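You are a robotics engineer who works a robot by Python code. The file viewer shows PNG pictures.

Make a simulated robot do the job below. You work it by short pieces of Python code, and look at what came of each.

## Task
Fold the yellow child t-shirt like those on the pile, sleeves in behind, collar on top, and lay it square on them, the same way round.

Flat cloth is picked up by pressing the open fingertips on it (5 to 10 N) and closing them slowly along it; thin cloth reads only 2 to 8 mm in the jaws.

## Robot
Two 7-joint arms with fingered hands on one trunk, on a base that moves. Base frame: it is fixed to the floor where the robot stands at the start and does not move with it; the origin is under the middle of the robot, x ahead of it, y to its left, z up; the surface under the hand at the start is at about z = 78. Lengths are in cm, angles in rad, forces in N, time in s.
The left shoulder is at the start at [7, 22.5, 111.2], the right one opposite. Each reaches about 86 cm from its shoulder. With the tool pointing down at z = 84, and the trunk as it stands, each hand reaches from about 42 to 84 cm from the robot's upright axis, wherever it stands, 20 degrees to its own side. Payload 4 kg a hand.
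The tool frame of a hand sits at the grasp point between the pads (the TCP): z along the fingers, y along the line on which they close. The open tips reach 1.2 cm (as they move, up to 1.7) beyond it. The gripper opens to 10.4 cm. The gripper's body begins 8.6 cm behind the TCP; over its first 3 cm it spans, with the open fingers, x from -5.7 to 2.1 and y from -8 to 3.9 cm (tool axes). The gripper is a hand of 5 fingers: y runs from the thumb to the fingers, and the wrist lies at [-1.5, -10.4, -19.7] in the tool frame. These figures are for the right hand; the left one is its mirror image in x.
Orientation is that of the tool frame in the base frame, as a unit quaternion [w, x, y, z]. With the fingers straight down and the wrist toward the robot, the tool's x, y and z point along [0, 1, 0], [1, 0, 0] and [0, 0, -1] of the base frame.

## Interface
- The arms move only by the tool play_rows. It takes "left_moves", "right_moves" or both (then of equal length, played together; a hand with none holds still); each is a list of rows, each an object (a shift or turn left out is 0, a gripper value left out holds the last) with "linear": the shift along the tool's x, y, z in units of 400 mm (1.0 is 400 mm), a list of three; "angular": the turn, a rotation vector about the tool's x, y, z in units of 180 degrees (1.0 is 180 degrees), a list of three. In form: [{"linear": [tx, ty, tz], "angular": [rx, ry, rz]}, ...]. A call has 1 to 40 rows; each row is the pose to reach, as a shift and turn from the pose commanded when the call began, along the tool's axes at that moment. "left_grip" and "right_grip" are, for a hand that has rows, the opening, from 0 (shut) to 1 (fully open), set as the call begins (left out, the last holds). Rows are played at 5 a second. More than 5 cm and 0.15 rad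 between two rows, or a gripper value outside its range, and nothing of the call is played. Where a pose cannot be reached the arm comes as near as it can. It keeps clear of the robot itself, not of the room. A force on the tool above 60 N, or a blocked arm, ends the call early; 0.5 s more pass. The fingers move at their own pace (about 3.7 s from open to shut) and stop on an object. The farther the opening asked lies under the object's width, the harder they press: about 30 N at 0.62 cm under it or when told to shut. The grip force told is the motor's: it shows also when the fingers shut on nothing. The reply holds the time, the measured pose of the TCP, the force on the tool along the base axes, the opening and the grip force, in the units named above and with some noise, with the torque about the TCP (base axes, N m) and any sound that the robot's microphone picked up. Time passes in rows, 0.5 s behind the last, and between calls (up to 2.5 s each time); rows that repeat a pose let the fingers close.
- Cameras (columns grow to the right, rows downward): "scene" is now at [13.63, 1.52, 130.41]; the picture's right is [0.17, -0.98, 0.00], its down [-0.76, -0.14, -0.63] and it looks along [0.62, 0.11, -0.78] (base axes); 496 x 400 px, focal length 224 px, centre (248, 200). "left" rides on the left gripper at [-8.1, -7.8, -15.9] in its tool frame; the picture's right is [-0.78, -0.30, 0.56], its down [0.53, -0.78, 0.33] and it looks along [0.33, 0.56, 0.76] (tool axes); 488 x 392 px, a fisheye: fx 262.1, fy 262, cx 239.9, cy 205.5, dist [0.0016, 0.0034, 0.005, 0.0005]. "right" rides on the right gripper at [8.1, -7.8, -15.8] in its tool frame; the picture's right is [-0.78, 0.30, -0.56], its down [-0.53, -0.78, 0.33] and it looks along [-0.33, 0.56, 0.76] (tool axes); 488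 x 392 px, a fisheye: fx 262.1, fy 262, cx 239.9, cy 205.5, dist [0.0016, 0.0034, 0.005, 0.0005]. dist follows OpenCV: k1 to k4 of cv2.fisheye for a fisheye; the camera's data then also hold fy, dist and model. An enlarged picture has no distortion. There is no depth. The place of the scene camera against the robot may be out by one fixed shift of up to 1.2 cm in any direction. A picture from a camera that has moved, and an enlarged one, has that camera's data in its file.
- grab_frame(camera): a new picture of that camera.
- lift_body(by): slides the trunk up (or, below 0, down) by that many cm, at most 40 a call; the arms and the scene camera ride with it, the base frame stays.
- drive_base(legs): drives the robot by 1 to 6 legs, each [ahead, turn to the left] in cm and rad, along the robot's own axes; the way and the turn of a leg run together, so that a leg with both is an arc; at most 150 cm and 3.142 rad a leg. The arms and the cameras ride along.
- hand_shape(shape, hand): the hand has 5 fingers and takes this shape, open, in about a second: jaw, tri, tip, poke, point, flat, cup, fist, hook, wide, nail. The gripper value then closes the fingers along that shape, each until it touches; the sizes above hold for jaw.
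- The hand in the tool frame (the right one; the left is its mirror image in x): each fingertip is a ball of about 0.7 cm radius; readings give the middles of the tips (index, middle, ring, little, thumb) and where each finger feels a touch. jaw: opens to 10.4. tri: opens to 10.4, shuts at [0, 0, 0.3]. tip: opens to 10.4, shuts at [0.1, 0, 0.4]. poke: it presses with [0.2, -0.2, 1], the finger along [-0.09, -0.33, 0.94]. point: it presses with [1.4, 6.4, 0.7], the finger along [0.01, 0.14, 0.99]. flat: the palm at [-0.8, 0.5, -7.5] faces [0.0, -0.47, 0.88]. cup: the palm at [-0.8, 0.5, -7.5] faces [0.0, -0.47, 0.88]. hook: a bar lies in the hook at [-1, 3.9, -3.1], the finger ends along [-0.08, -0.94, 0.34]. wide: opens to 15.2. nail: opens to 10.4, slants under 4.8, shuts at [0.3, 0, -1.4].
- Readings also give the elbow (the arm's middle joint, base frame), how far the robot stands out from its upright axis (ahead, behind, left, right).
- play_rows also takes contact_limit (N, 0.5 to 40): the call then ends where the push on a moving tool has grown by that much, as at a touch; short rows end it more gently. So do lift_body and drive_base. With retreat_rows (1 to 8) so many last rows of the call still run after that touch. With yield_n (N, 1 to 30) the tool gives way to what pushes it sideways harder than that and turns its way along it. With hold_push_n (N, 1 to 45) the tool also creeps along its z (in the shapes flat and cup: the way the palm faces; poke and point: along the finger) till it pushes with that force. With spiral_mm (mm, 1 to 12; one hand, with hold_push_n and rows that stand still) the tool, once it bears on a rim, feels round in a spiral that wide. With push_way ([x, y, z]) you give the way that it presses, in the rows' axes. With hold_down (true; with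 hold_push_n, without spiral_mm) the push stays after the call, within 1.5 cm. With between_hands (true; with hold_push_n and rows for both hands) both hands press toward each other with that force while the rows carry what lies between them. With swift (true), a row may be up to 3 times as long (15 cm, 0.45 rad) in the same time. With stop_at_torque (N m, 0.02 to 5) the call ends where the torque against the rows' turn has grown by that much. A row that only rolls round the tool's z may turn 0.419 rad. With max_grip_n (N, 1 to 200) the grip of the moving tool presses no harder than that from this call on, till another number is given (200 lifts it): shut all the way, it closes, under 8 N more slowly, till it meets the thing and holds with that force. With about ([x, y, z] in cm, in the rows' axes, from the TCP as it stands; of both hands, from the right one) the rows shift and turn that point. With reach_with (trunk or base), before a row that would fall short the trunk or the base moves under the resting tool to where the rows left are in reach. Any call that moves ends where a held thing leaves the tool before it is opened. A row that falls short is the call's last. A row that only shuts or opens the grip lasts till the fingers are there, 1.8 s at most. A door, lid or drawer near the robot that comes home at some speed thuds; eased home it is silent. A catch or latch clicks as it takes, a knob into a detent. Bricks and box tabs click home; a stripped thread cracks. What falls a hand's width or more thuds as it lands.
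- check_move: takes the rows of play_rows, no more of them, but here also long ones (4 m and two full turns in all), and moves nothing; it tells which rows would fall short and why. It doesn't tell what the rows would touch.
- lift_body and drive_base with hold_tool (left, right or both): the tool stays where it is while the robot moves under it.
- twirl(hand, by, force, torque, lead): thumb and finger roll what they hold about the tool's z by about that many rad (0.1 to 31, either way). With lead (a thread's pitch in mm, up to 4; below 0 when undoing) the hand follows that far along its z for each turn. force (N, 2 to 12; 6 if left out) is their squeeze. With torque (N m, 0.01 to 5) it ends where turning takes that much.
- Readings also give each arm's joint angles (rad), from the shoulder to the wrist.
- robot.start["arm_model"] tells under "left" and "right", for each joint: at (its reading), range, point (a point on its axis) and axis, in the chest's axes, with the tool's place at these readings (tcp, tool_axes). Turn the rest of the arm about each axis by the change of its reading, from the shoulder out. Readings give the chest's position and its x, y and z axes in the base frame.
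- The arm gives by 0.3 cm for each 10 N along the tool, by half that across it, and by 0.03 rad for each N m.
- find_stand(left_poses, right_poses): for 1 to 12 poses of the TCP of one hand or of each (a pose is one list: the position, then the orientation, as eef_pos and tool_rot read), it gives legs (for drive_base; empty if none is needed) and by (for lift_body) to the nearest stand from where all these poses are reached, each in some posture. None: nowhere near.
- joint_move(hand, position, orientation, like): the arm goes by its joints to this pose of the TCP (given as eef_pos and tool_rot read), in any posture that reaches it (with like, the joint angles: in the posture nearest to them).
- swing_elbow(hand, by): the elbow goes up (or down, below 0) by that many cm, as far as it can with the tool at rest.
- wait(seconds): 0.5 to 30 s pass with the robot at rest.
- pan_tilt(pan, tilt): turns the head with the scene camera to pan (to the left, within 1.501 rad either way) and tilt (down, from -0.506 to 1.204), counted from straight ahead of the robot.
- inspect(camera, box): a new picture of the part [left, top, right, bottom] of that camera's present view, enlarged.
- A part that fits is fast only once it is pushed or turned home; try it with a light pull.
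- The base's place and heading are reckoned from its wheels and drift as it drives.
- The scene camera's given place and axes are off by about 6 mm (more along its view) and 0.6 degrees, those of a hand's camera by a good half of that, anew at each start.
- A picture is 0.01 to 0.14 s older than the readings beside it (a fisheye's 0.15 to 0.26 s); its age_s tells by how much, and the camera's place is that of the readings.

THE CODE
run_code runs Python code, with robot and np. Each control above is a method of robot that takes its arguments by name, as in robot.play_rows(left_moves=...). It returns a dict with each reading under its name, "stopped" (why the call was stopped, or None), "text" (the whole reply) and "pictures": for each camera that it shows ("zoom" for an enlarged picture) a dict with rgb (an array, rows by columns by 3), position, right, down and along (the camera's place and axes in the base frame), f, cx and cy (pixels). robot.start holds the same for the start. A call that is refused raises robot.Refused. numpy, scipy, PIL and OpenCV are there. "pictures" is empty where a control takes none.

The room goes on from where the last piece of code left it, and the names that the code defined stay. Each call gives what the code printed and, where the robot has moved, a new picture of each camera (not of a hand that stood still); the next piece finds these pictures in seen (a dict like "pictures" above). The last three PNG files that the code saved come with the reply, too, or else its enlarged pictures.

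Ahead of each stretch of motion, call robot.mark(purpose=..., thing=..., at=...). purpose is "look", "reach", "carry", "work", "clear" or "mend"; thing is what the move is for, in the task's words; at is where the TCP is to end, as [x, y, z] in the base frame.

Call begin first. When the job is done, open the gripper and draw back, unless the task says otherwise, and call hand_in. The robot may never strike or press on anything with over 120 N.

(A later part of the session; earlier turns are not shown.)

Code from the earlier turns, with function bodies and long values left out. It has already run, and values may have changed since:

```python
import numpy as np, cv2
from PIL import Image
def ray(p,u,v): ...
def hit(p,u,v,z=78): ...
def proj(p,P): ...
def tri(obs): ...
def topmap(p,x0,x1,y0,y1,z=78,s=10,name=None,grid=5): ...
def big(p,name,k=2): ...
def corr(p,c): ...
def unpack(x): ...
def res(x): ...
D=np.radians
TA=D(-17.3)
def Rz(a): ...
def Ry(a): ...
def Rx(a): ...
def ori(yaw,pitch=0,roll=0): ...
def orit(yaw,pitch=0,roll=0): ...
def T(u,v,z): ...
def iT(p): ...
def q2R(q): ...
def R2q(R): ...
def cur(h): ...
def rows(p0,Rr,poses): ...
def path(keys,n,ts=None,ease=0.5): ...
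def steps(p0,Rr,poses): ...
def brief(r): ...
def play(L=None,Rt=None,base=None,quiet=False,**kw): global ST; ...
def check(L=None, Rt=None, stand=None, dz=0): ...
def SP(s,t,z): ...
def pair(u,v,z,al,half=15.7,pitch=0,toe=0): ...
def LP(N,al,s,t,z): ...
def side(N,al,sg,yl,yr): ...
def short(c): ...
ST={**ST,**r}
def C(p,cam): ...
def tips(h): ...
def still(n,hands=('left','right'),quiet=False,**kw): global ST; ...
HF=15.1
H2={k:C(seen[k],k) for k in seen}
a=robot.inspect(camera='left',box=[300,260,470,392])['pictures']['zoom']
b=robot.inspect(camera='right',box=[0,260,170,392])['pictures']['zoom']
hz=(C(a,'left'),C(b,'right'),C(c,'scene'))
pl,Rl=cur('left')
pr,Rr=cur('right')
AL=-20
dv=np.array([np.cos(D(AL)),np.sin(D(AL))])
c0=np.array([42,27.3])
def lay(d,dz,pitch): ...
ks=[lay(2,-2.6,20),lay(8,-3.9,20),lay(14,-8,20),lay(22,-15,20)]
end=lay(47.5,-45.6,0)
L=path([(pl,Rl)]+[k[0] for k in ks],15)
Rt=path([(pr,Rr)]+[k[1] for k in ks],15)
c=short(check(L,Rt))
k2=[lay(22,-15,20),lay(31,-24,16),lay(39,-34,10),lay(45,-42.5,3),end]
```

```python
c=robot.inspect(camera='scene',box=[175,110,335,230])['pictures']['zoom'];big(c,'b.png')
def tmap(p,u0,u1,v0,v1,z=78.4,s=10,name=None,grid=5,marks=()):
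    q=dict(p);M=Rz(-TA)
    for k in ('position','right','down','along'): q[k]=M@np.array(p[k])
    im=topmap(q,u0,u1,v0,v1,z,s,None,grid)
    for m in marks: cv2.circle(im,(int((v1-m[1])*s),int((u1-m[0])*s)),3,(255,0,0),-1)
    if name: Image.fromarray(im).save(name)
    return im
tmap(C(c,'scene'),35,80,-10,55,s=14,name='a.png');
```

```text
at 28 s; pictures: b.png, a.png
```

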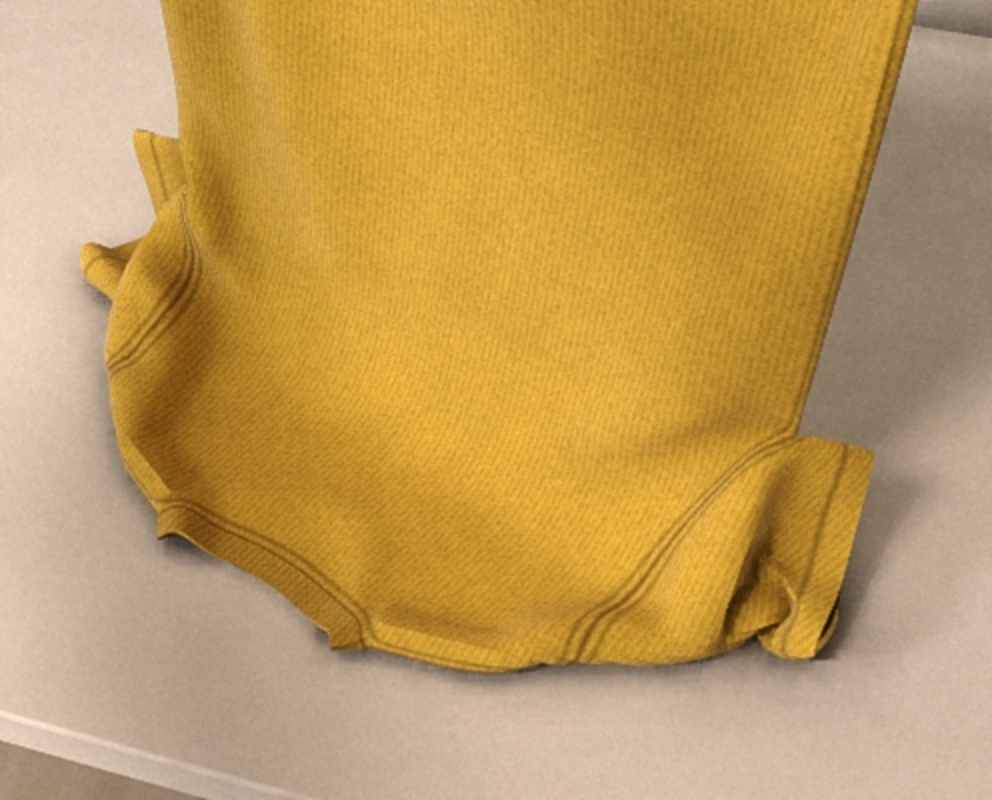

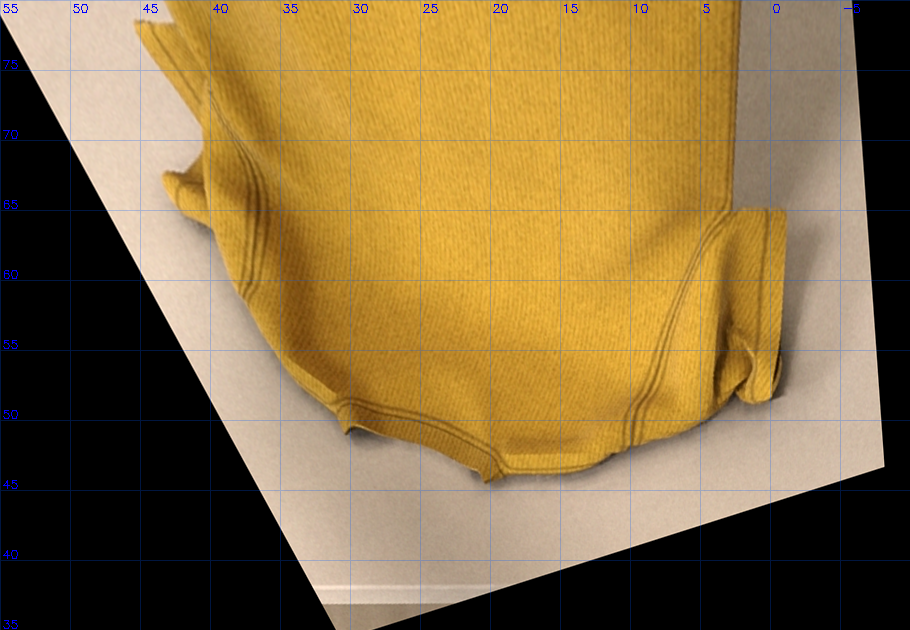

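```python
for uv in [(937,365),(895,425),(850,487),(915,440),(875,347),(775,447),(870,191),(740,270)]:
    o,d=ray(hz[1],uv[0]-488,uv[1])
    print(uv,[o+d*(z-o[2])/d[2] for z in (110,95,78,60,30,20)])
Image.fromarray(hz[1]['rgb']).resize((976,976),Image.BICUBIC).point(lambda x:int(255*(x/255)**.55)).save('a.png')
```

```text
(937, 365) [array([ 21.29 ,   6.426, 110.   ]), array([14.352,  1.532, 95.   ]), array([ 6.488, -4.015, 78.   ]), array([-1.837, -9.889, 60.   ]), array([-15.713, -19.678,  30.   ]), array([-20.339, -22.941,  20.   ])]
(895, 425) [array([ 21.061,   8.982, 110.   ]), array([14.   ,  5.466, 95.   ]), array([ 5.998,  1.481, 78.   ]), array([-2.476, -2.738, 60.   ]), array([-16.598,  -9.771,  30.   ]), array([-21.306, -12.115,  20.   ])]
(850, 487) [array([ 20.933,  11.101, 110.   ]), array([13.803,  8.727, 95.   ]), array([ 5.722,  6.038, 78.   ]), array([-2.834,  3.19 , 60.   ]), array([-17.095,  -1.557,  30.   ]), array([-21.848,  -3.139,  20.   ])]
(915, 440) [array([ 19.81 ,   8.135, 110.   ]), array([12.074,  4.162, 95.   ]), array([ 3.307, -0.341, 78.   ]), array([-5.976, -5.108, 60.   ]), array([-21.448, -13.054,  30.   ]), array([-26.606, -15.703,  20.   ])]
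(875, 347) [array([ 24.458,   9.529, 110.   ]), array([19.23 ,  6.309, 95.   ]), array([13.304,  2.658, 78.   ]), array([ 7.029, -1.207, 60.   ]), array([-3.429, -7.648, 30.   ]), array([-6.915, -9.795, 20.   ])]
(775, 447) [array([ 24.473,  13.767, 110.   ]), array([19.252, 12.831, 95.   ]), array([13.335, 11.772, 78.   ]), array([ 7.07 , 10.649, 60.   ]), array([-3.372,  8.779, 30.   ]), array([-6.853,  8.155, 20.   ])]
(870, 191) [array([ 31.8  ,   8.886, 110.   ]), array([30.532,  5.318, 95.   ]), array([29.094,  1.274, 78.   ]), array([27.572, -3.008, 60.   ]), array([ 25.035, -10.144,  30.   ]), array([ 24.189, -12.522,  20.   ])]
(740, 270) [array([ 31.718,  15.204, 110.   ]), array([30.405, 15.044, 95.   ]), array([28.917, 14.862, 78.   ]), array([27.342, 14.67 , 60.   ]), array([24.716, 14.35 , 30.   ]), array([23.841, 14.243, 20.   ])]
at 28 s; pictures: a.png
```

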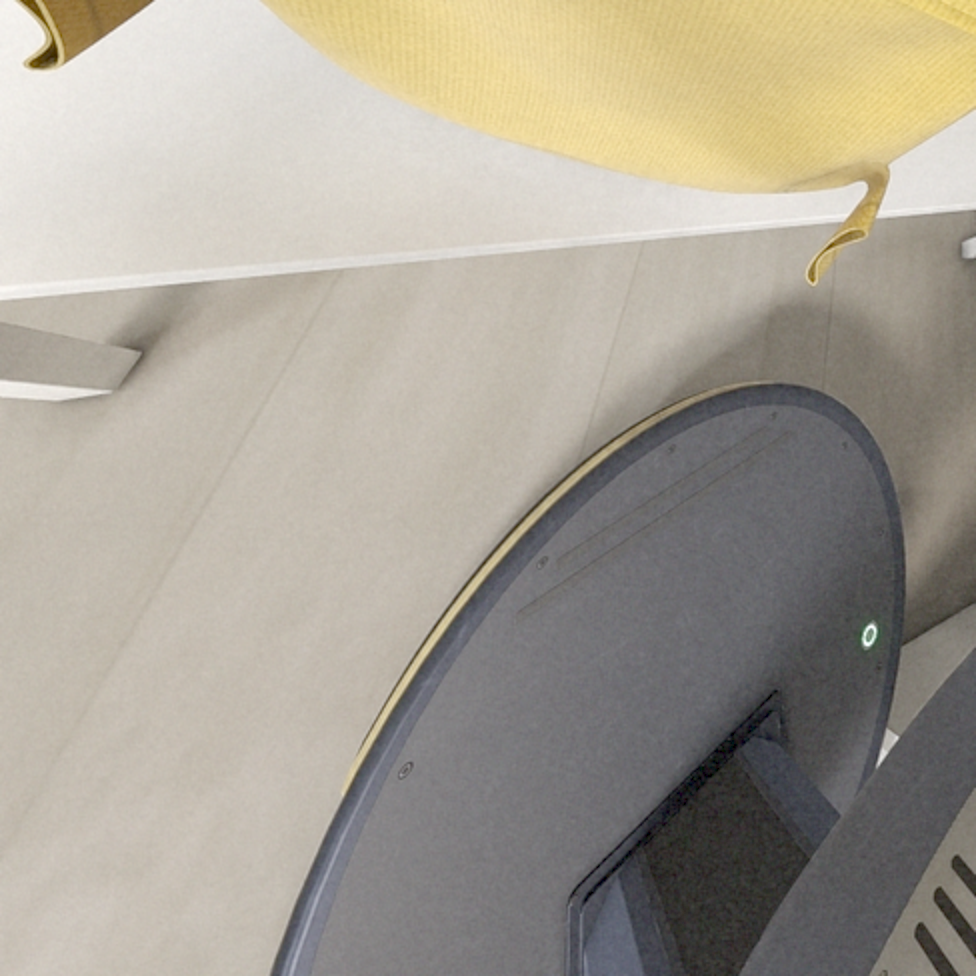

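```python
end=lay(50.3,-45.5,0)
robot.mark(purpose='work',thing='lay the yellow t-shirt face down',at=end[1][0].tolist())
r=robot.drive_base(legs=[[19,-0.16]],hold_tool='both');ST={**ST,**r};brief(r)
def stand():
    b=ST['robot x, y, heading'];return iT([b[0],b[1],0])[:2],np.degrees(b[2]-TA)
print(stand())
pl,Rl=cur('left');pr,Rr=cur('right')
ks=[lay(32.5,-24,16),lay(41,-34,10),lay(47.5,-42.3,3),end]
L=path([(pl,Rl)]+[k[0] for k in ks],20);Rt=path([(pr,Rr)]+[k[1] for k in ks],20)
c=short(check(L,Rt));print(c,steps(pl,Rl,L))
if 'every row' in c and not r['stopped']: r=play(L,Rt)
```

```text
stopped: None
left pos [74.26, 12.69, 110.53] table [ 67.127  34.199 110.53 ] F [2.8, -0.9, 1.2] w 0.0 gf 30.1 elbow [48.5, 46.2, 108.5]
right pos [56.05, -11.46, 110.56] table [ 56.922   5.726 110.56 ] F [2.5, 0.1, -0.7] w 0.0 gf 30.3 elbow [39.0, -30.6, 138.7]
base [18.44, -1.24, -0.162] chest [18.31, -1.25, 111.2]
  | left_fingertips: [[-0.69, 0.6, 0.49], [1.27, 0.09, 0.43], [2.77, 0.04, 0.11], [4.11, 0.2, -1.14], [-0.08, -0.69, 0.19]]
  | right_fingertips: [[0.76, 0.57, 0.52], [-1.24, 0.19, 0.35], [-2.68, 0.03, 0.14], [-4.22, 0.2, -1.21], [0.0, -0.72, 0.32]]
(array([17.975,  4.3  ]), np.float64(8.018083718880666))
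left hand would fall short: row 20 (row 20: the arm is stretched; short by 0.6 cm and 0.0 rad; the last pose is in reach with the trunk moved by -5.0 cm; with reach_with  (np.float64(2.664556130076031), 0.027563075073088538)
at 33 s; pictures: scene, right, left
```

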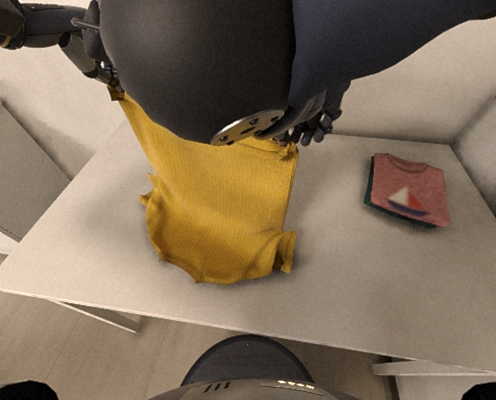

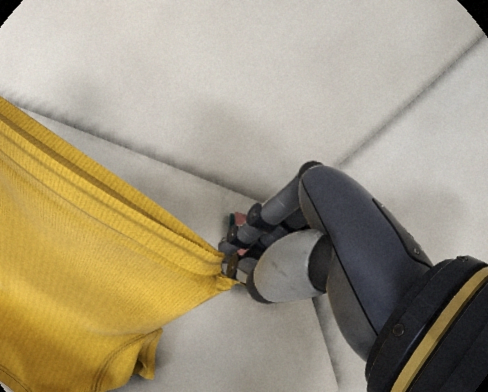

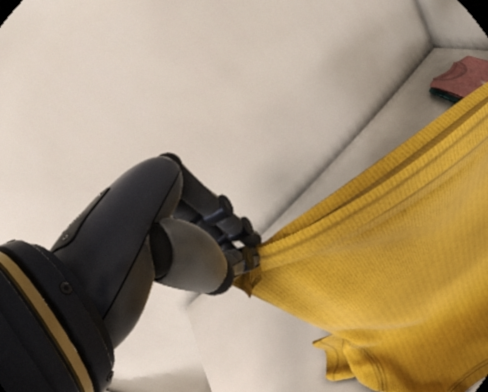

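```python
end=lay(50,-45.0,8)
ks=[lay(32.5,-24,16),lay(41,-34,12),lay(47.3,-42,9),end]
L=path([(pl,Rl)]+[k[0] for k in ks],20);Rt=path([(pr,Rr)]+[k[1] for k in ks],20)
c=short(check(L,Rt));print(c,steps(pl,Rl,L))
if 'every row' in c: r=play(L,Rt)
```

```text
every row is in reach (np.float64(2.6130661521421907), 0.01382583467389151)
stopped: None
left pos [97.14, -4.67, 80.5] table [94.134 24.428 80.5  ] F [-0.9, 1.1, 3.2] w 0.0 gf 30.6 elbow [60.0, 18.6, 100.7]
right pos [78.82, -28.76, 80.55] table [83.807 -4.02  80.55 ] F [2.0, 1.2, 0.1] w 0.0 gf 29.9 elbow [49.5, -42.2, 113.9]
base [18.44, -1.24, -0.162] chest [18.27, -1.26, 111.21]
  | left_fingertips: [[-0.7, 0.55, 0.51], [1.27, 0.09, 0.43], [2.77, 0.04, 0.11], [4.11, 0.2, -1.14], [-0.08, -0.69, 0.19]]
  | right_fingertips: [[0.76, 0.57, 0.52], [-1.24, 0.19, 0.35], [-2.68, 0.03, 0.14], [-4.22, 0.2, -1.21], [0.0, -0.72, 0.32]]
  | left joints allow a turn about the tool's z of: [0.175, -1.222]
  | right joints allow a turn about the tool's z of: [1.92, -1.047]
at 37 s; pictures: scene, right, left
```

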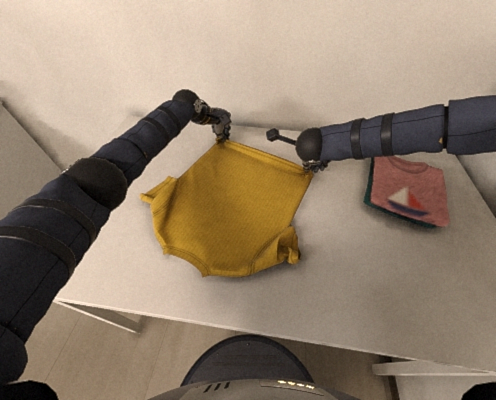

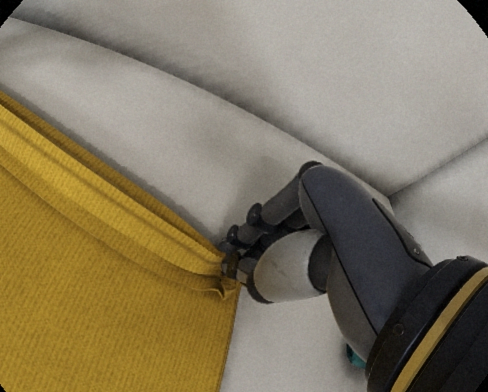

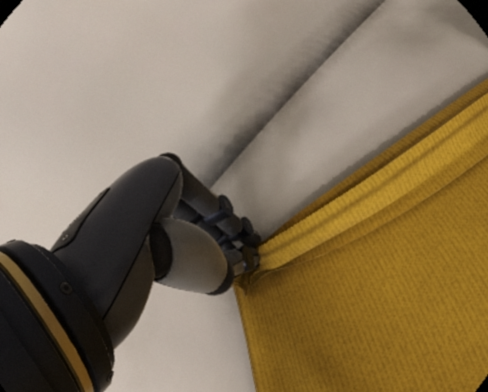

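```python
c=robot.inspect(camera='scene',box=[130,125,340,295])['pictures']['zoom'];big(c,'b.png')
tmap(C(c,'scene'),35,105,-20,55,s=12,name='a.png');
```

```text
at 37 s; pictures: b.png, a.png
```

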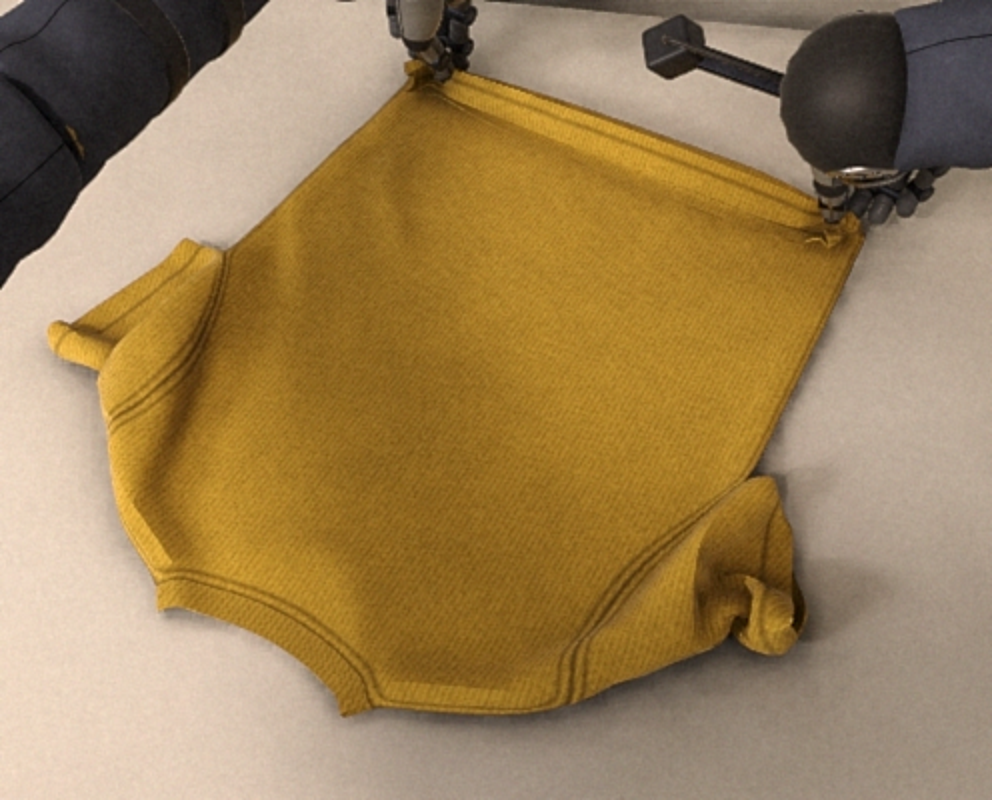

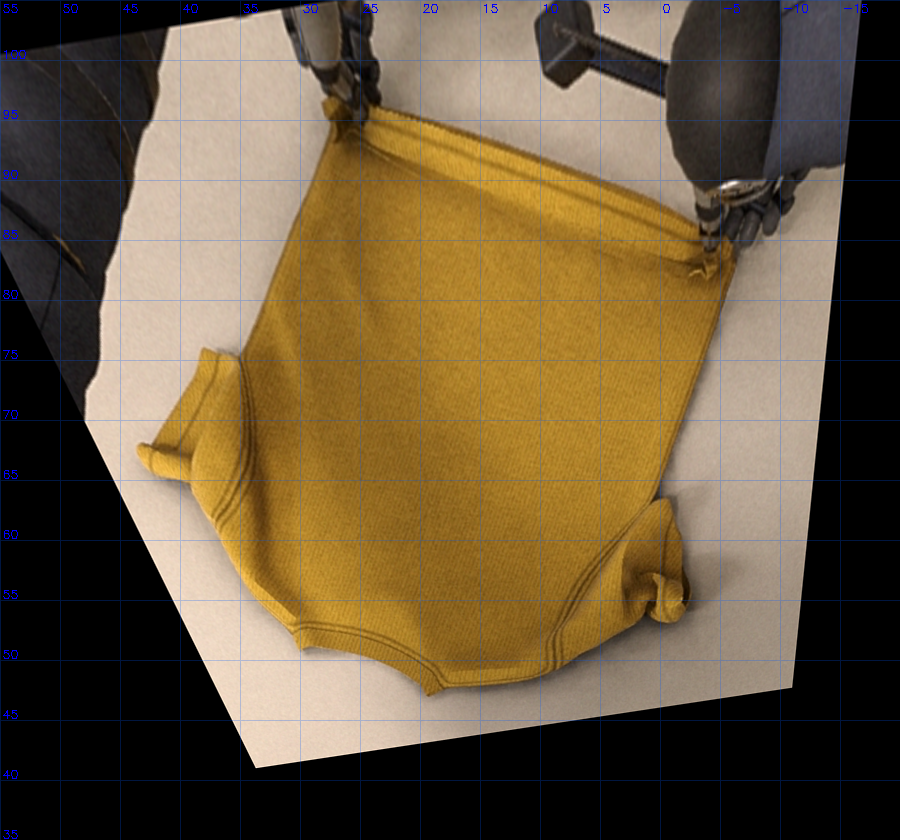

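```python
pl,Rl=cur('left');pr,Rr=cur('right')
eL=(T(84,30,93),orit(-10,0));eR=(T(77,-6,93),orit(5,0))
robot.mark(purpose='clear',thing='hem of the yellow t-shirt',at=eR[0].tolist())
up=np.array([0,0,1.])
L=[(pl+up*z,Rl) for z in (0,0,0.1,0.3,0.6,1.0,1.6)];Rt=[(pr+up*z,Rr) for z in (0,0,0.1,0.3,0.6,1.0,1.6)]
L+=path([L[-1],(pl+up*6+T(-1,0,0),Rl),eL],8,ts=[0,.4,1],ease=.3);Rt+=path([Rt[-1],(pr+up*6,Rr),eR],8,ts=[0,.4,1],ease=.3)
c=short(check(L,Rt));print(c,steps(pl,Rl,L),steps(pr,Rr,Rt))
if 'every row' in c: r=play(L,Rt,left_grip=0.38,right_grip=0.38)
```

```text
every row is in reach (np.float64(3.1665212685530593), 0.05267113535204133) (np.float64(2.394658391620375), 0.10871001897839769)
stopped: None
left pos [89.18, 3.71, 92.99] table [84.042 30.062 92.99 ] F [1.6, -0.2, -0.2] w 4.02 gf 0.0 elbow [59.2, 30.8, 104.6]
right pos [71.74, -28.62, 92.98] table [77.005 -5.992 92.98 ] F [0.1, 2.9, -0.9] w 3.89 gf 0.2 elbow [40.8, -49.9, 120.5]
base [18.44, -1.24, -0.162] chest [18.31, -1.28, 111.24]
  | left_fingertips: [[-0.59, 2.69, 0.32], [1.14, 2.73, 0.35], [2.69, 2.7, 0.09], [4.2, 2.88, -1.18], [-0.01, -2.86, 0.36]]
  | right_fingertips: [[0.58, 2.76, 0.34], [-1.09, 2.73, 0.39], [-2.71, 2.69, 0.03], [-4.22, 2.9, -1.28], [0.01, -2.87, 0.28]]
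  | left joints allow a turn about the tool's z of: [1.222, -1.92]
  | right joints allow a turn about the tool's z of: [2.269, -3.491]
at 42 s; pictures: scene, right, left
```

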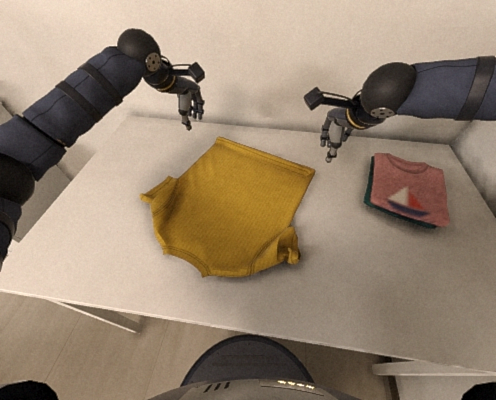

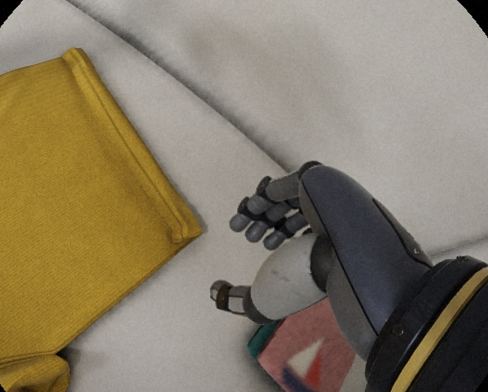

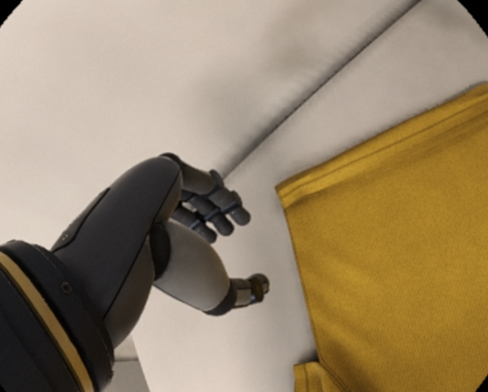

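```python
H3={k:C(seen[k],k) for k in seen}
def zoom(cam,box): return C(robot.inspect(camera=cam,box=box)['pictures']['zoom'],cam)
a=zoom('right',[120,170,230,270]);b=zoom('left',[260,140,360,240])
sL=zoom('scene',[130,165,200,235]);sR=zoom('scene',[245,212,315,282])
Image.fromarray(np.hstack([b['rgb'],a['rgb']])).resize((1464,732),Image.BICUBIC).save('a.png')
Image.fromarray(np.hstack([sL['rgb'],sR['rgb']])).resize((1600,800),Image.BICUBIC).save('b.png')
a2=zoom('right',[0,300,110,392]);b2=zoom('left',[270,320,370,392])
Image.fromarray(np.hstack([b2['rgb'],a2['rgb']])).resize((1464,732),Image.BICUBIC).save('c.png')
print(a['rgb'].shape,sL['rgb'].shape,a2['rgb'].shape,b2['rgb'].shape)
```

```text
(488, 488, 3) (400, 496, 3) (488, 488, 3) (488, 488, 3)
at 42 s; pictures: a.png, b.png, c.png
```

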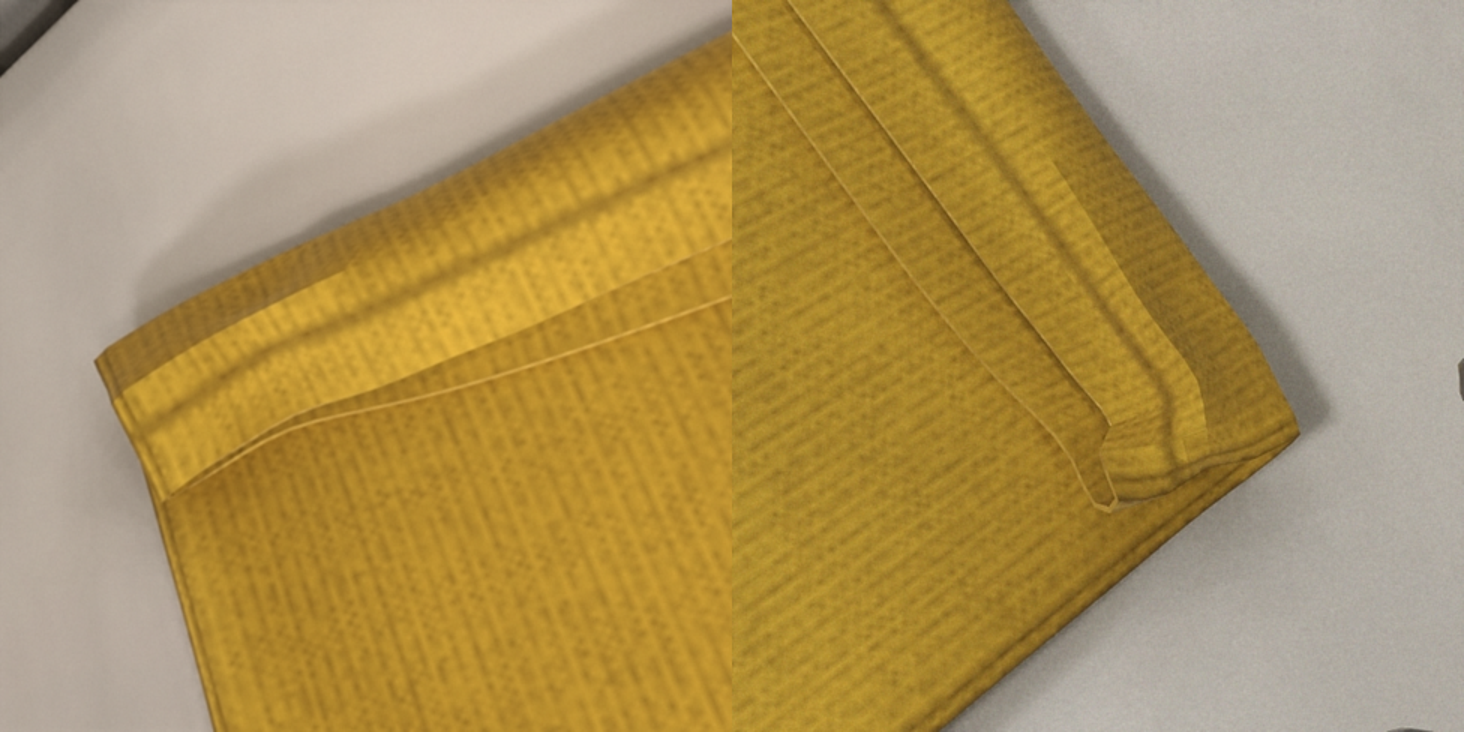

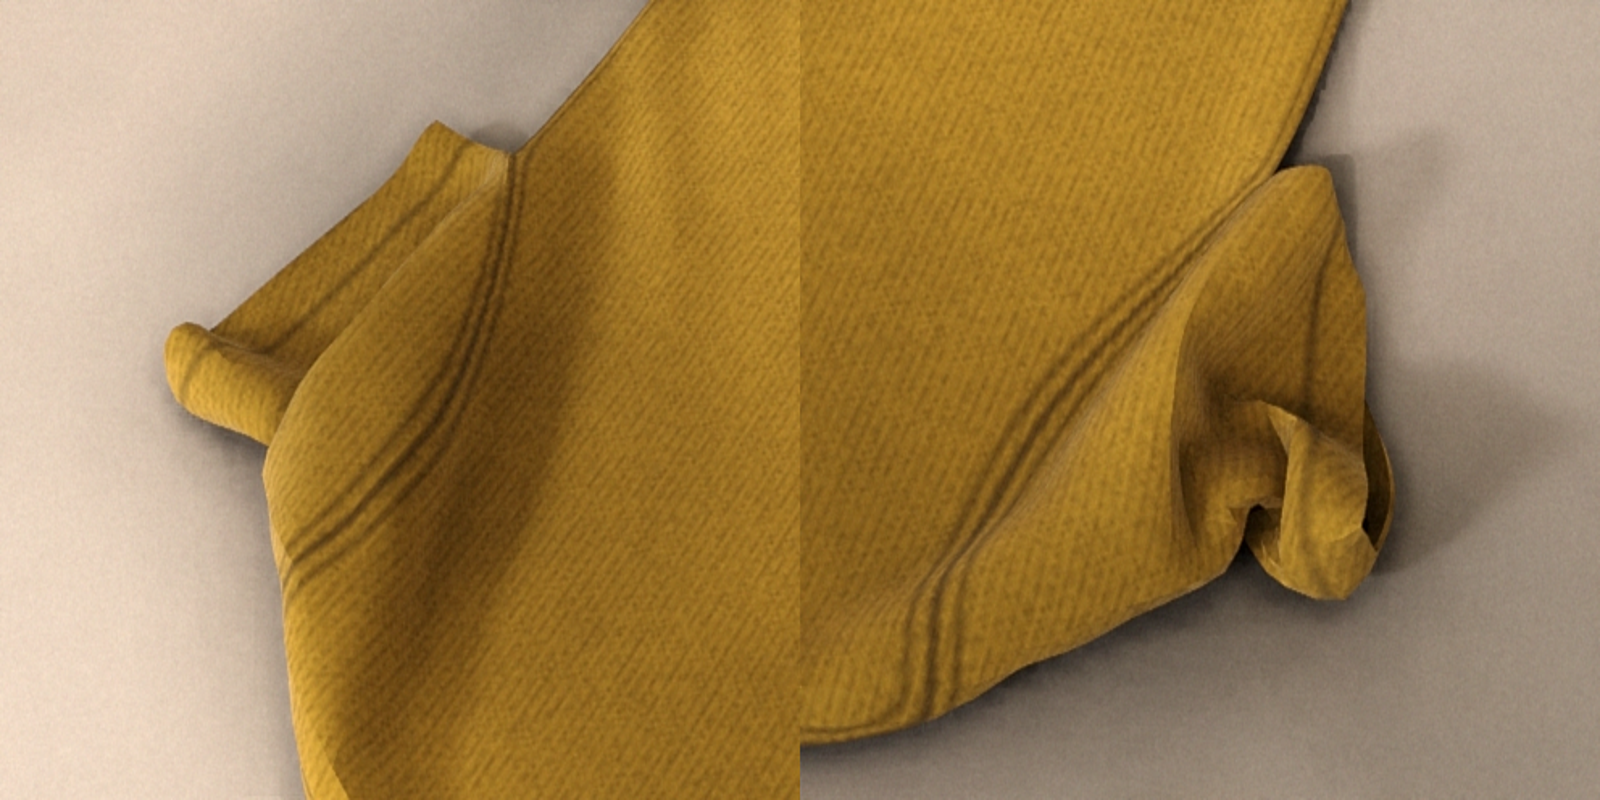

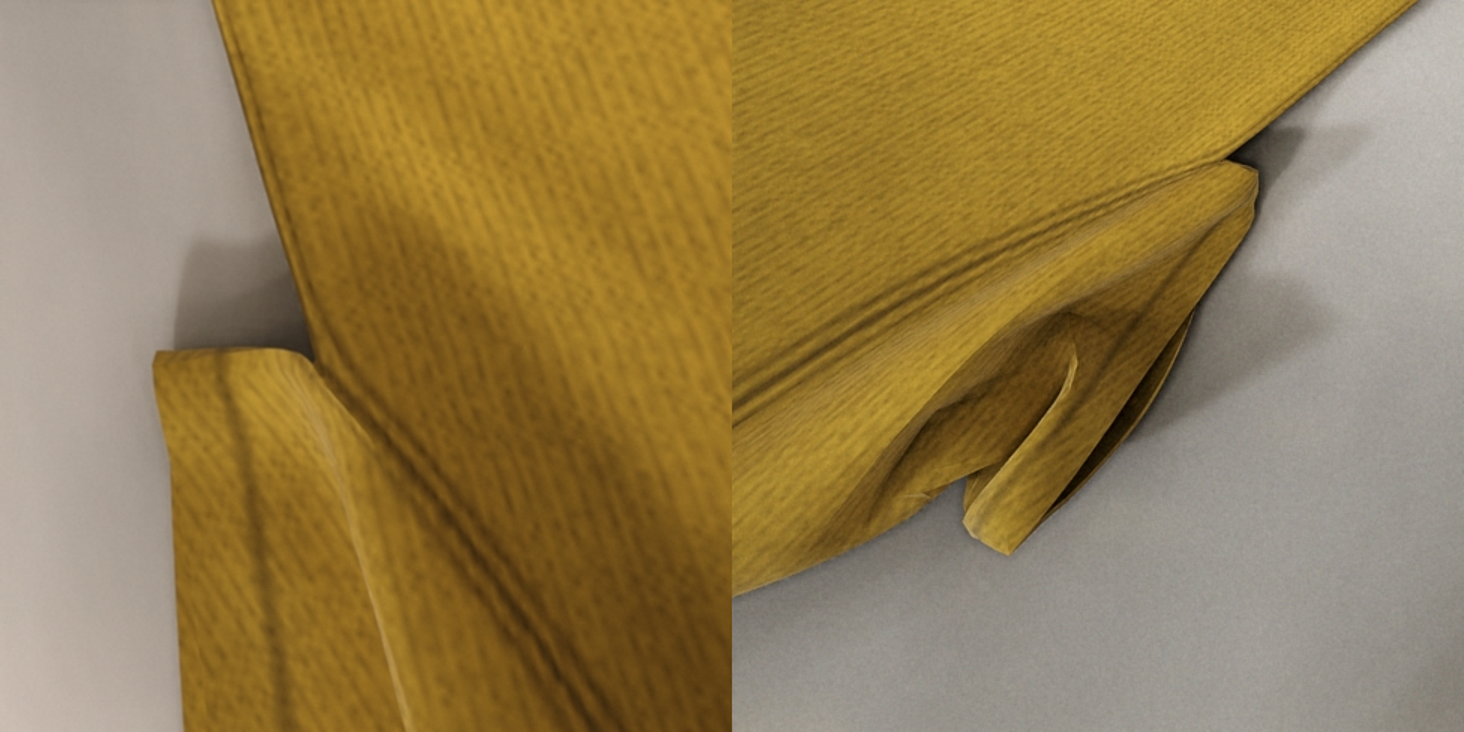

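```python
hL_r=zoom('right',[45,35,115,105]); hS_L=zoom('scene',[200,125,268,180]); hS_R=zoom('scene',[265,145,333,200])
big(hL_r,'a.png');big(hS_L,'b.png');big(hS_R,'c.png')
```

```text
at 42 s; pictures: a.png, b.png, c.png
```

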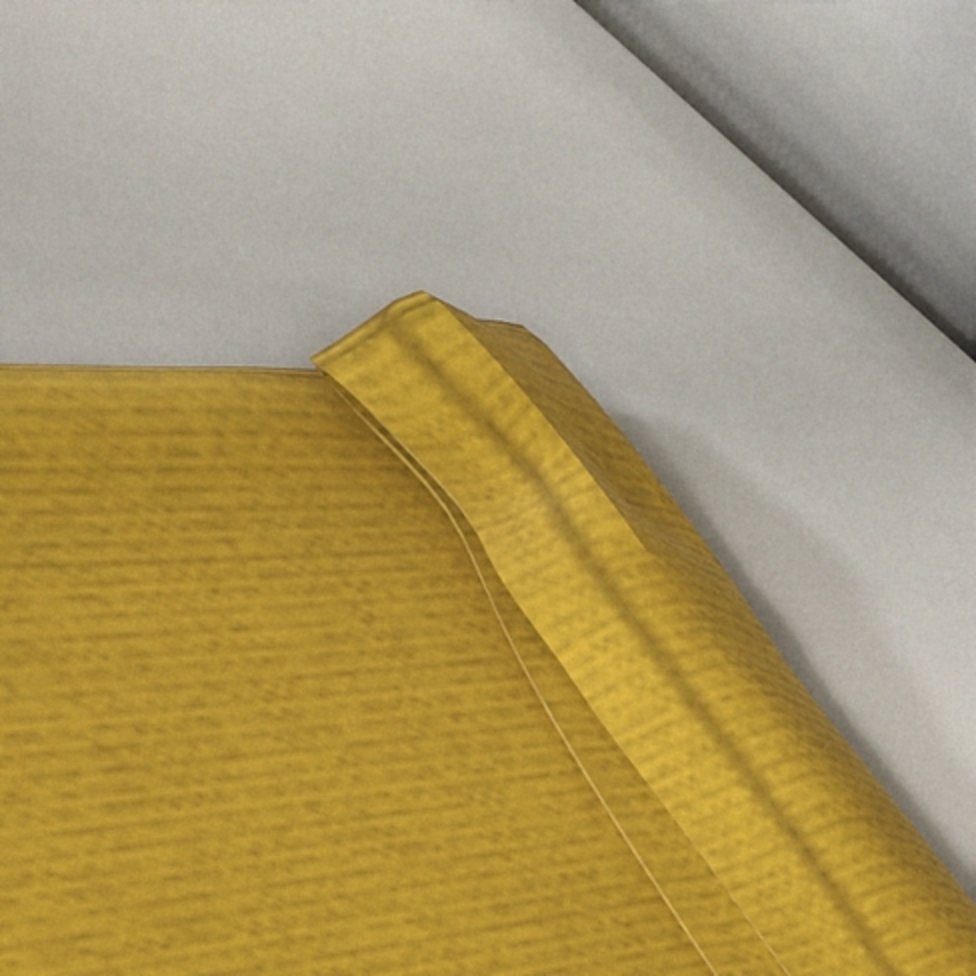

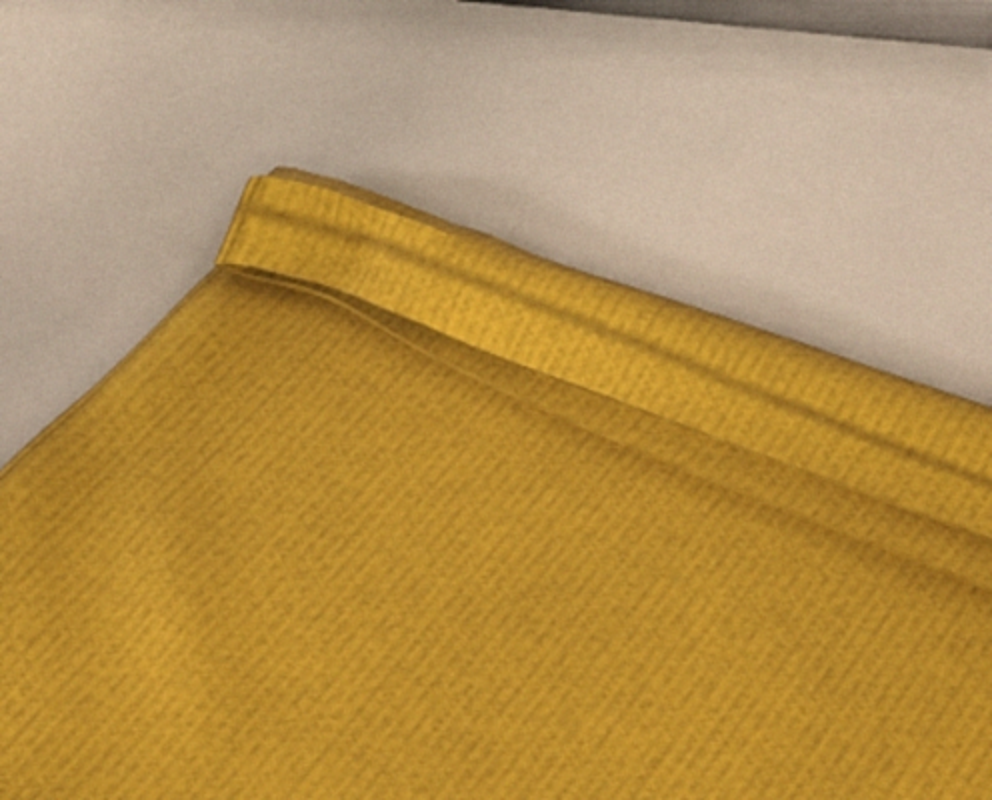

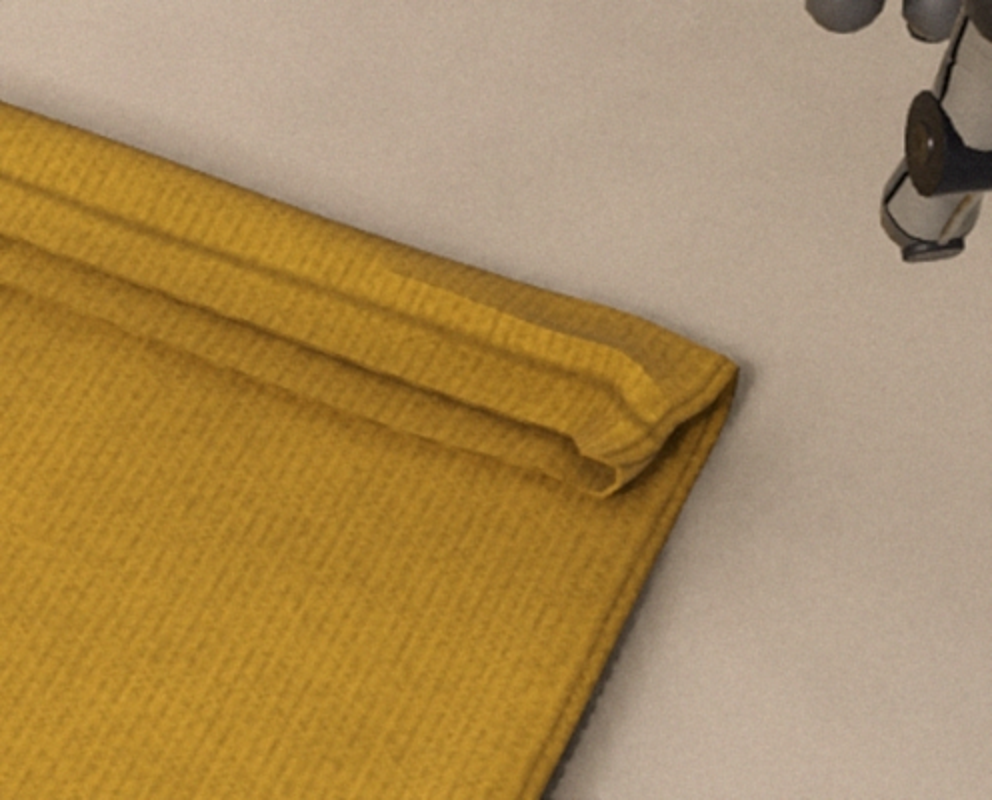

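```python
def tt(name,obs):
    X,e=tri(obs);print(name,iT(X),np.round(e,2));return X
tt('L tail corner',[(b,163/1.5,500/1.5),(hL_r,311/2,361/2)])
tt('L tail corner3',[(b,163/1.5,500/1.5),(hL_r,311/2,361/2),(hS_L,217/2,263/2)])
tt('L tail ridge',[(b,115/1.5,400/1.5),(hL_r,422/2,291/2)])
tt('L apex',[(b,95/1.5,361/1.5),(hL_r,523/2,326/2)])
tt('L ridge end',[(b,352/1.5,265/1.5),(hL_r,650/2,552/2)])
tt('R tail corner',[(a,(1108-732)/1.5,511/1.5),(hS_R,603/2,497/2)])
tt('R apex',[(a,(1300-732)/1.5,433/1.5),(hS_R,739/2,367/2)])
tt('R ridge',[(a,(1198-732)/1.5,378/1.5),(hS_R,622/2,350/2)])
sx,sy=1600/992,2
tt('L cuff bottom',[(b2,155/1.5,352/1.5),(sL,437/sx,121/sy)])
tt('L pit',[(b2,316/1.5,365/1.5),(sL,516/sx,156/sy)])
tt('R cuff bottom',[(a2,(1257-732)/1.5,170/1.5),(sR,(1328-800)/sx,168/sy)])
tt('R cuff top fold',[(a2,(1075-732)/1.5,345/1.5),(sR,(1275-800)/sx,415/sy)])
tt('R cuff near',[(a2,(1010-732)/1.5,554/1.5),(sR,(1345-800)/sx,598/sy)])
for uv in [(170,350),(215,333),(290,570),(268,455)]:
    print(uv,[iT(hit(sL,uv[0]/sx,uv[1]/sy,z)) for z in (78.3,80,82)])
```

```text
L tail corner [93.18  27.647 78.427] [0.02 0.02]
L tail corner3 [93.059 27.532 78.728] [0.08 0.13 0.15]
L tail ridge [94.838 26.962 79.865] [0.04 0.04]
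L apex [96.793 26.91  78.694] [0.01 0.01]
L ridge end [93.523 21.755 79.813] [0.02 0.02]
R tail corner [80.238 -4.11  79.223] [0.07 0.07]
R apex [83.592 -6.656 80.11 ] [0.08 0.08]
R ridge [82.833 -4.037 80.957] [0.05 0.05]
L cuff bottom [75.456 37.559 78.993] [0.03 0.03]
L pit [74.013 34.313 79.732] [0.12 0.12]
R cuff bottom [62.357 -0.471 79.974] [0.07 0.07]
R cuff top fold [56.459  0.862 79.434] [0.26 0.26]
R cuff near [52.503 -1.213 79.885] [0.02 0.02]
(170, 350) [array([67.153, 43.381, 78.3  ]), array([65.954, 42.163, 80.   ]), array([64.543, 40.73 , 82.   ])]
(215, 333) [array([67.892, 42.231, 78.3  ]), array([66.668, 41.052, 80.   ]), array([65.228, 39.664, 82.   ])]
(290, 570) [array([61.373, 37.006, 78.3  ]), array([60.367, 36.002, 80.   ]), array([59.184, 34.821, 82.   ])]
(268, 455) [array([64.489, 39.021, 78.3  ]), array([63.379, 37.949, 80.   ]), array([62.073, 36.688, 82.   ])]
at 42 s; pictures: none, as the robot has not moved
```

```python
N=np.array([49.0,24.5])
def SL(s,t,z): return LP(N,AL,s,t,z)
def iSL(p):
    q=iT(p);d=q[:2]-N;return np.array([d@dv,d@np.array([-dv[1],dv[0]]),q[2]])
for uv in [(330,297),(450,368),(620,445),(990,590)]: print(iSL(hit(hS_L,uv[0]/2,uv[1]/2,78.6)))
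for uv in [(0,285),(250,385),(480,455)]: print(iSL(hit(hS_R,uv[0]/2,uv[1]/2,78.6)))
Rp=orit(AL,25)
def thumb(s,t,zb): return (SL(s,t,zb+0.7)-Rp@np.array([0,-3.5,0.33]),Rp)
TL,TR=13.8,-13.0
for st in ((22,4.9,8),(23.5,5.1,8)):
    print(st,short(check([thumb(37.3,TL,84),thumb(37.3,TL,78.5),thumb(48.5,TL,78.5),thumb(49,TL,84)],[thumb(36.8,TR,84),thumb(36.8,TR,78.5),thumb(48.5,TR,78.5),thumb(49,TR,84)],stand=st)))
print(iT(thumb(48.5,TL,78.5)[0]+Rp@np.array([0,3.5,.4])))
```

```text
[40.94 15.05 78.6 ]
[40.103 11.186 78.6  ]
[39.678  6.362 78.6  ]
[39.46  -3.164 78.6  ]
[39.384 -2.103 78.6  ]
[39.19  -8.215 78.6  ]
[ 39.628 -13.342  78.6  ]
(22, 4.9, 8) every row is in reach
(23.5, 5.1, 8) every row is in reach
[105.284  18.7    82.095]
at 42 s; pictures: scene
```

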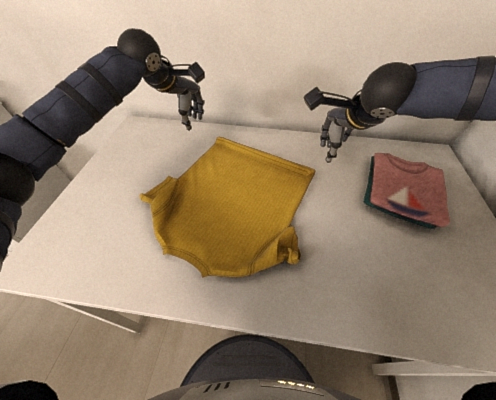

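```python
sLs,sRs=thumb(38.7,TL,78.5),thumb(37.7,TR,78.5)
robot.mark(purpose='mend',thing='rolled hem of the yellow t-shirt',at=sRs[0].tolist())
r=robot.drive_base(legs=[[5,0]]);ST={**ST,**r};print(r['stopped'],stand())
pl,Rl=cur('left');pr,Rr=cur('right')
L=path([(pl,Rl),thumb(38.2,TL,83),sLs],11,ts=[0,.62,1],ease=.8);Rt=path([(pr,Rr),thumb(37.2,TR,83),sRs],11,ts=[0,.62,1],ease=.8)
c=short(check(L,Rt));print(c,steps(pl,Rl,L),steps(pr,Rr,Rt))
if 'every row' in c and not r['stopped']: r=play(L,Rt,left_grip=0.53,right_grip=0.53)
for h in ('left','right'): print(iSL(tips(h)[4]))
```

```text
None (array([22.972,  4.934]), np.float64(8.648337293524571))
every row is in reach (np.float64(2.2519477193693556), 0.09611615403184141) (np.float64(1.6362960266362647), 0.12602862822472183)
stopped: None
left pos [95.72, -5.5, 80.92] table [93.025 23.214 80.92 ] F [-0.4, 3.0, 3.0] w 5.37 gf 0.1 elbow [60.6, 28.5, 94.8]
right pos [78.63, -26.17, 80.93] table [82.855 -1.604 80.93 ] F [0.3, 0.6, -1.3] w 5.48 gf 0.0 elbow [55.8, -41.2, 111.9]
base [23.38, -2.12, -0.151] chest [23.33, -2.07, 111.53]
  | left_fingertips: [[-0.57, 3.37, 0.42], [1.13, 3.48, 0.45], [2.75, 3.53, 0.07], [4.15, 3.66, -1.21], [-0.03, -3.49, 0.22]]
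  | right_fingertips: [[0.62, 3.41, 0.43], [-1.05, 3.46, 0.36], [-2.74, 3.48, 0.05], [-4.27, 3.67, -1.15], [0.0, -3.57, 0.29]]
  | left joints allow a turn about the tool's z of: [0.175, -2.443]
  | right joints allow a turn about the tool's z of: [1.047, -1.571]
[38.737 13.811 79.251]
[ 37.619 -12.962  79.176]
at 46 s; pictures: scene, right, left
```

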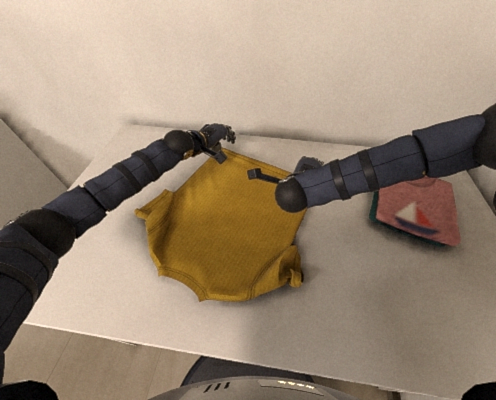

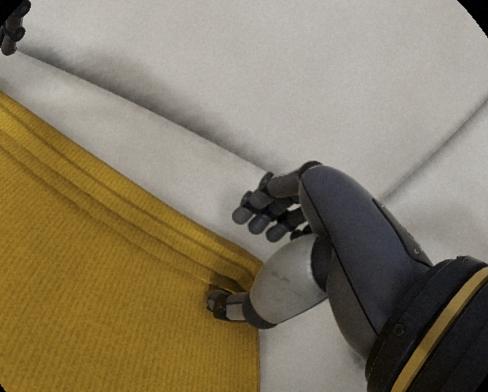

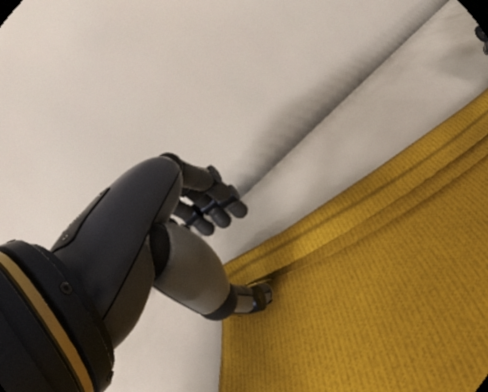

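```python
before=zoom('scene',[125,140,335,310])
def thumbs_view(name='a.png'):
    a=zoom('left',[215,240,335,340]);b=zoom('right',[150,240,270,340])
    Image.fromarray(np.hstack([a['rgb'],b['rgb']])).resize((1464,732),Image.BICUBIC).save(name)
thumbs_view('a.png')
L=path([cur('left'),thumb(43.5,TL,78.5)],6,ease=.2);Rt=path([cur('right'),thumb(42.5,TR,78.5)],6,ease=.2)
r=play(L,Rt)
thumbs_view('b.png')
after=zoom('scene',[125,140,335,310])
Image.fromarray(np.hstack([before['rgb'],after['rgb']])).resize((1488,600),Image.BICUBIC).save('c.png')
```

```text
stopped: None
left pos [99.35, -8.48, 81.02] table [97.377 21.448 81.02 ] F [-0.9, 2.1, 0.9] w 5.4 gf 0.0 elbow [62.8, 24.0, 96.4]
right pos [82.38, -29.13, 80.96] table [87.316 -3.314 80.96 ] F [0.5, 1.6, -0.2] w 5.48 gf 0.1 elbow [55.2, -42.1, 112.1]
base [23.38, -2.12, -0.151] chest [23.33, -2.09, 111.29]
  | left_fingertips: [[-0.57, 3.37, 0.42], [1.13, 3.48, 0.45], [2.75, 3.53, 0.07], [4.15, 3.66, -1.21], [0.03, -3.53, 0.33]]
  | right_fingertips: [[0.62, 3.41, 0.43], [-1.05, 3.46, 0.36], [-2.74, 3.48, 0.05], [-4.27, 3.67, -1.15], [0.0, -3.57, 0.29]]
  | left joints allow a turn about the tool's z of: [0.0, -1.92]
  | right joints allow a turn about the tool's z of: [1.396, -1.396]
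at 48 s; pictures: scene, right, left, a.png, b.png, c.png
```

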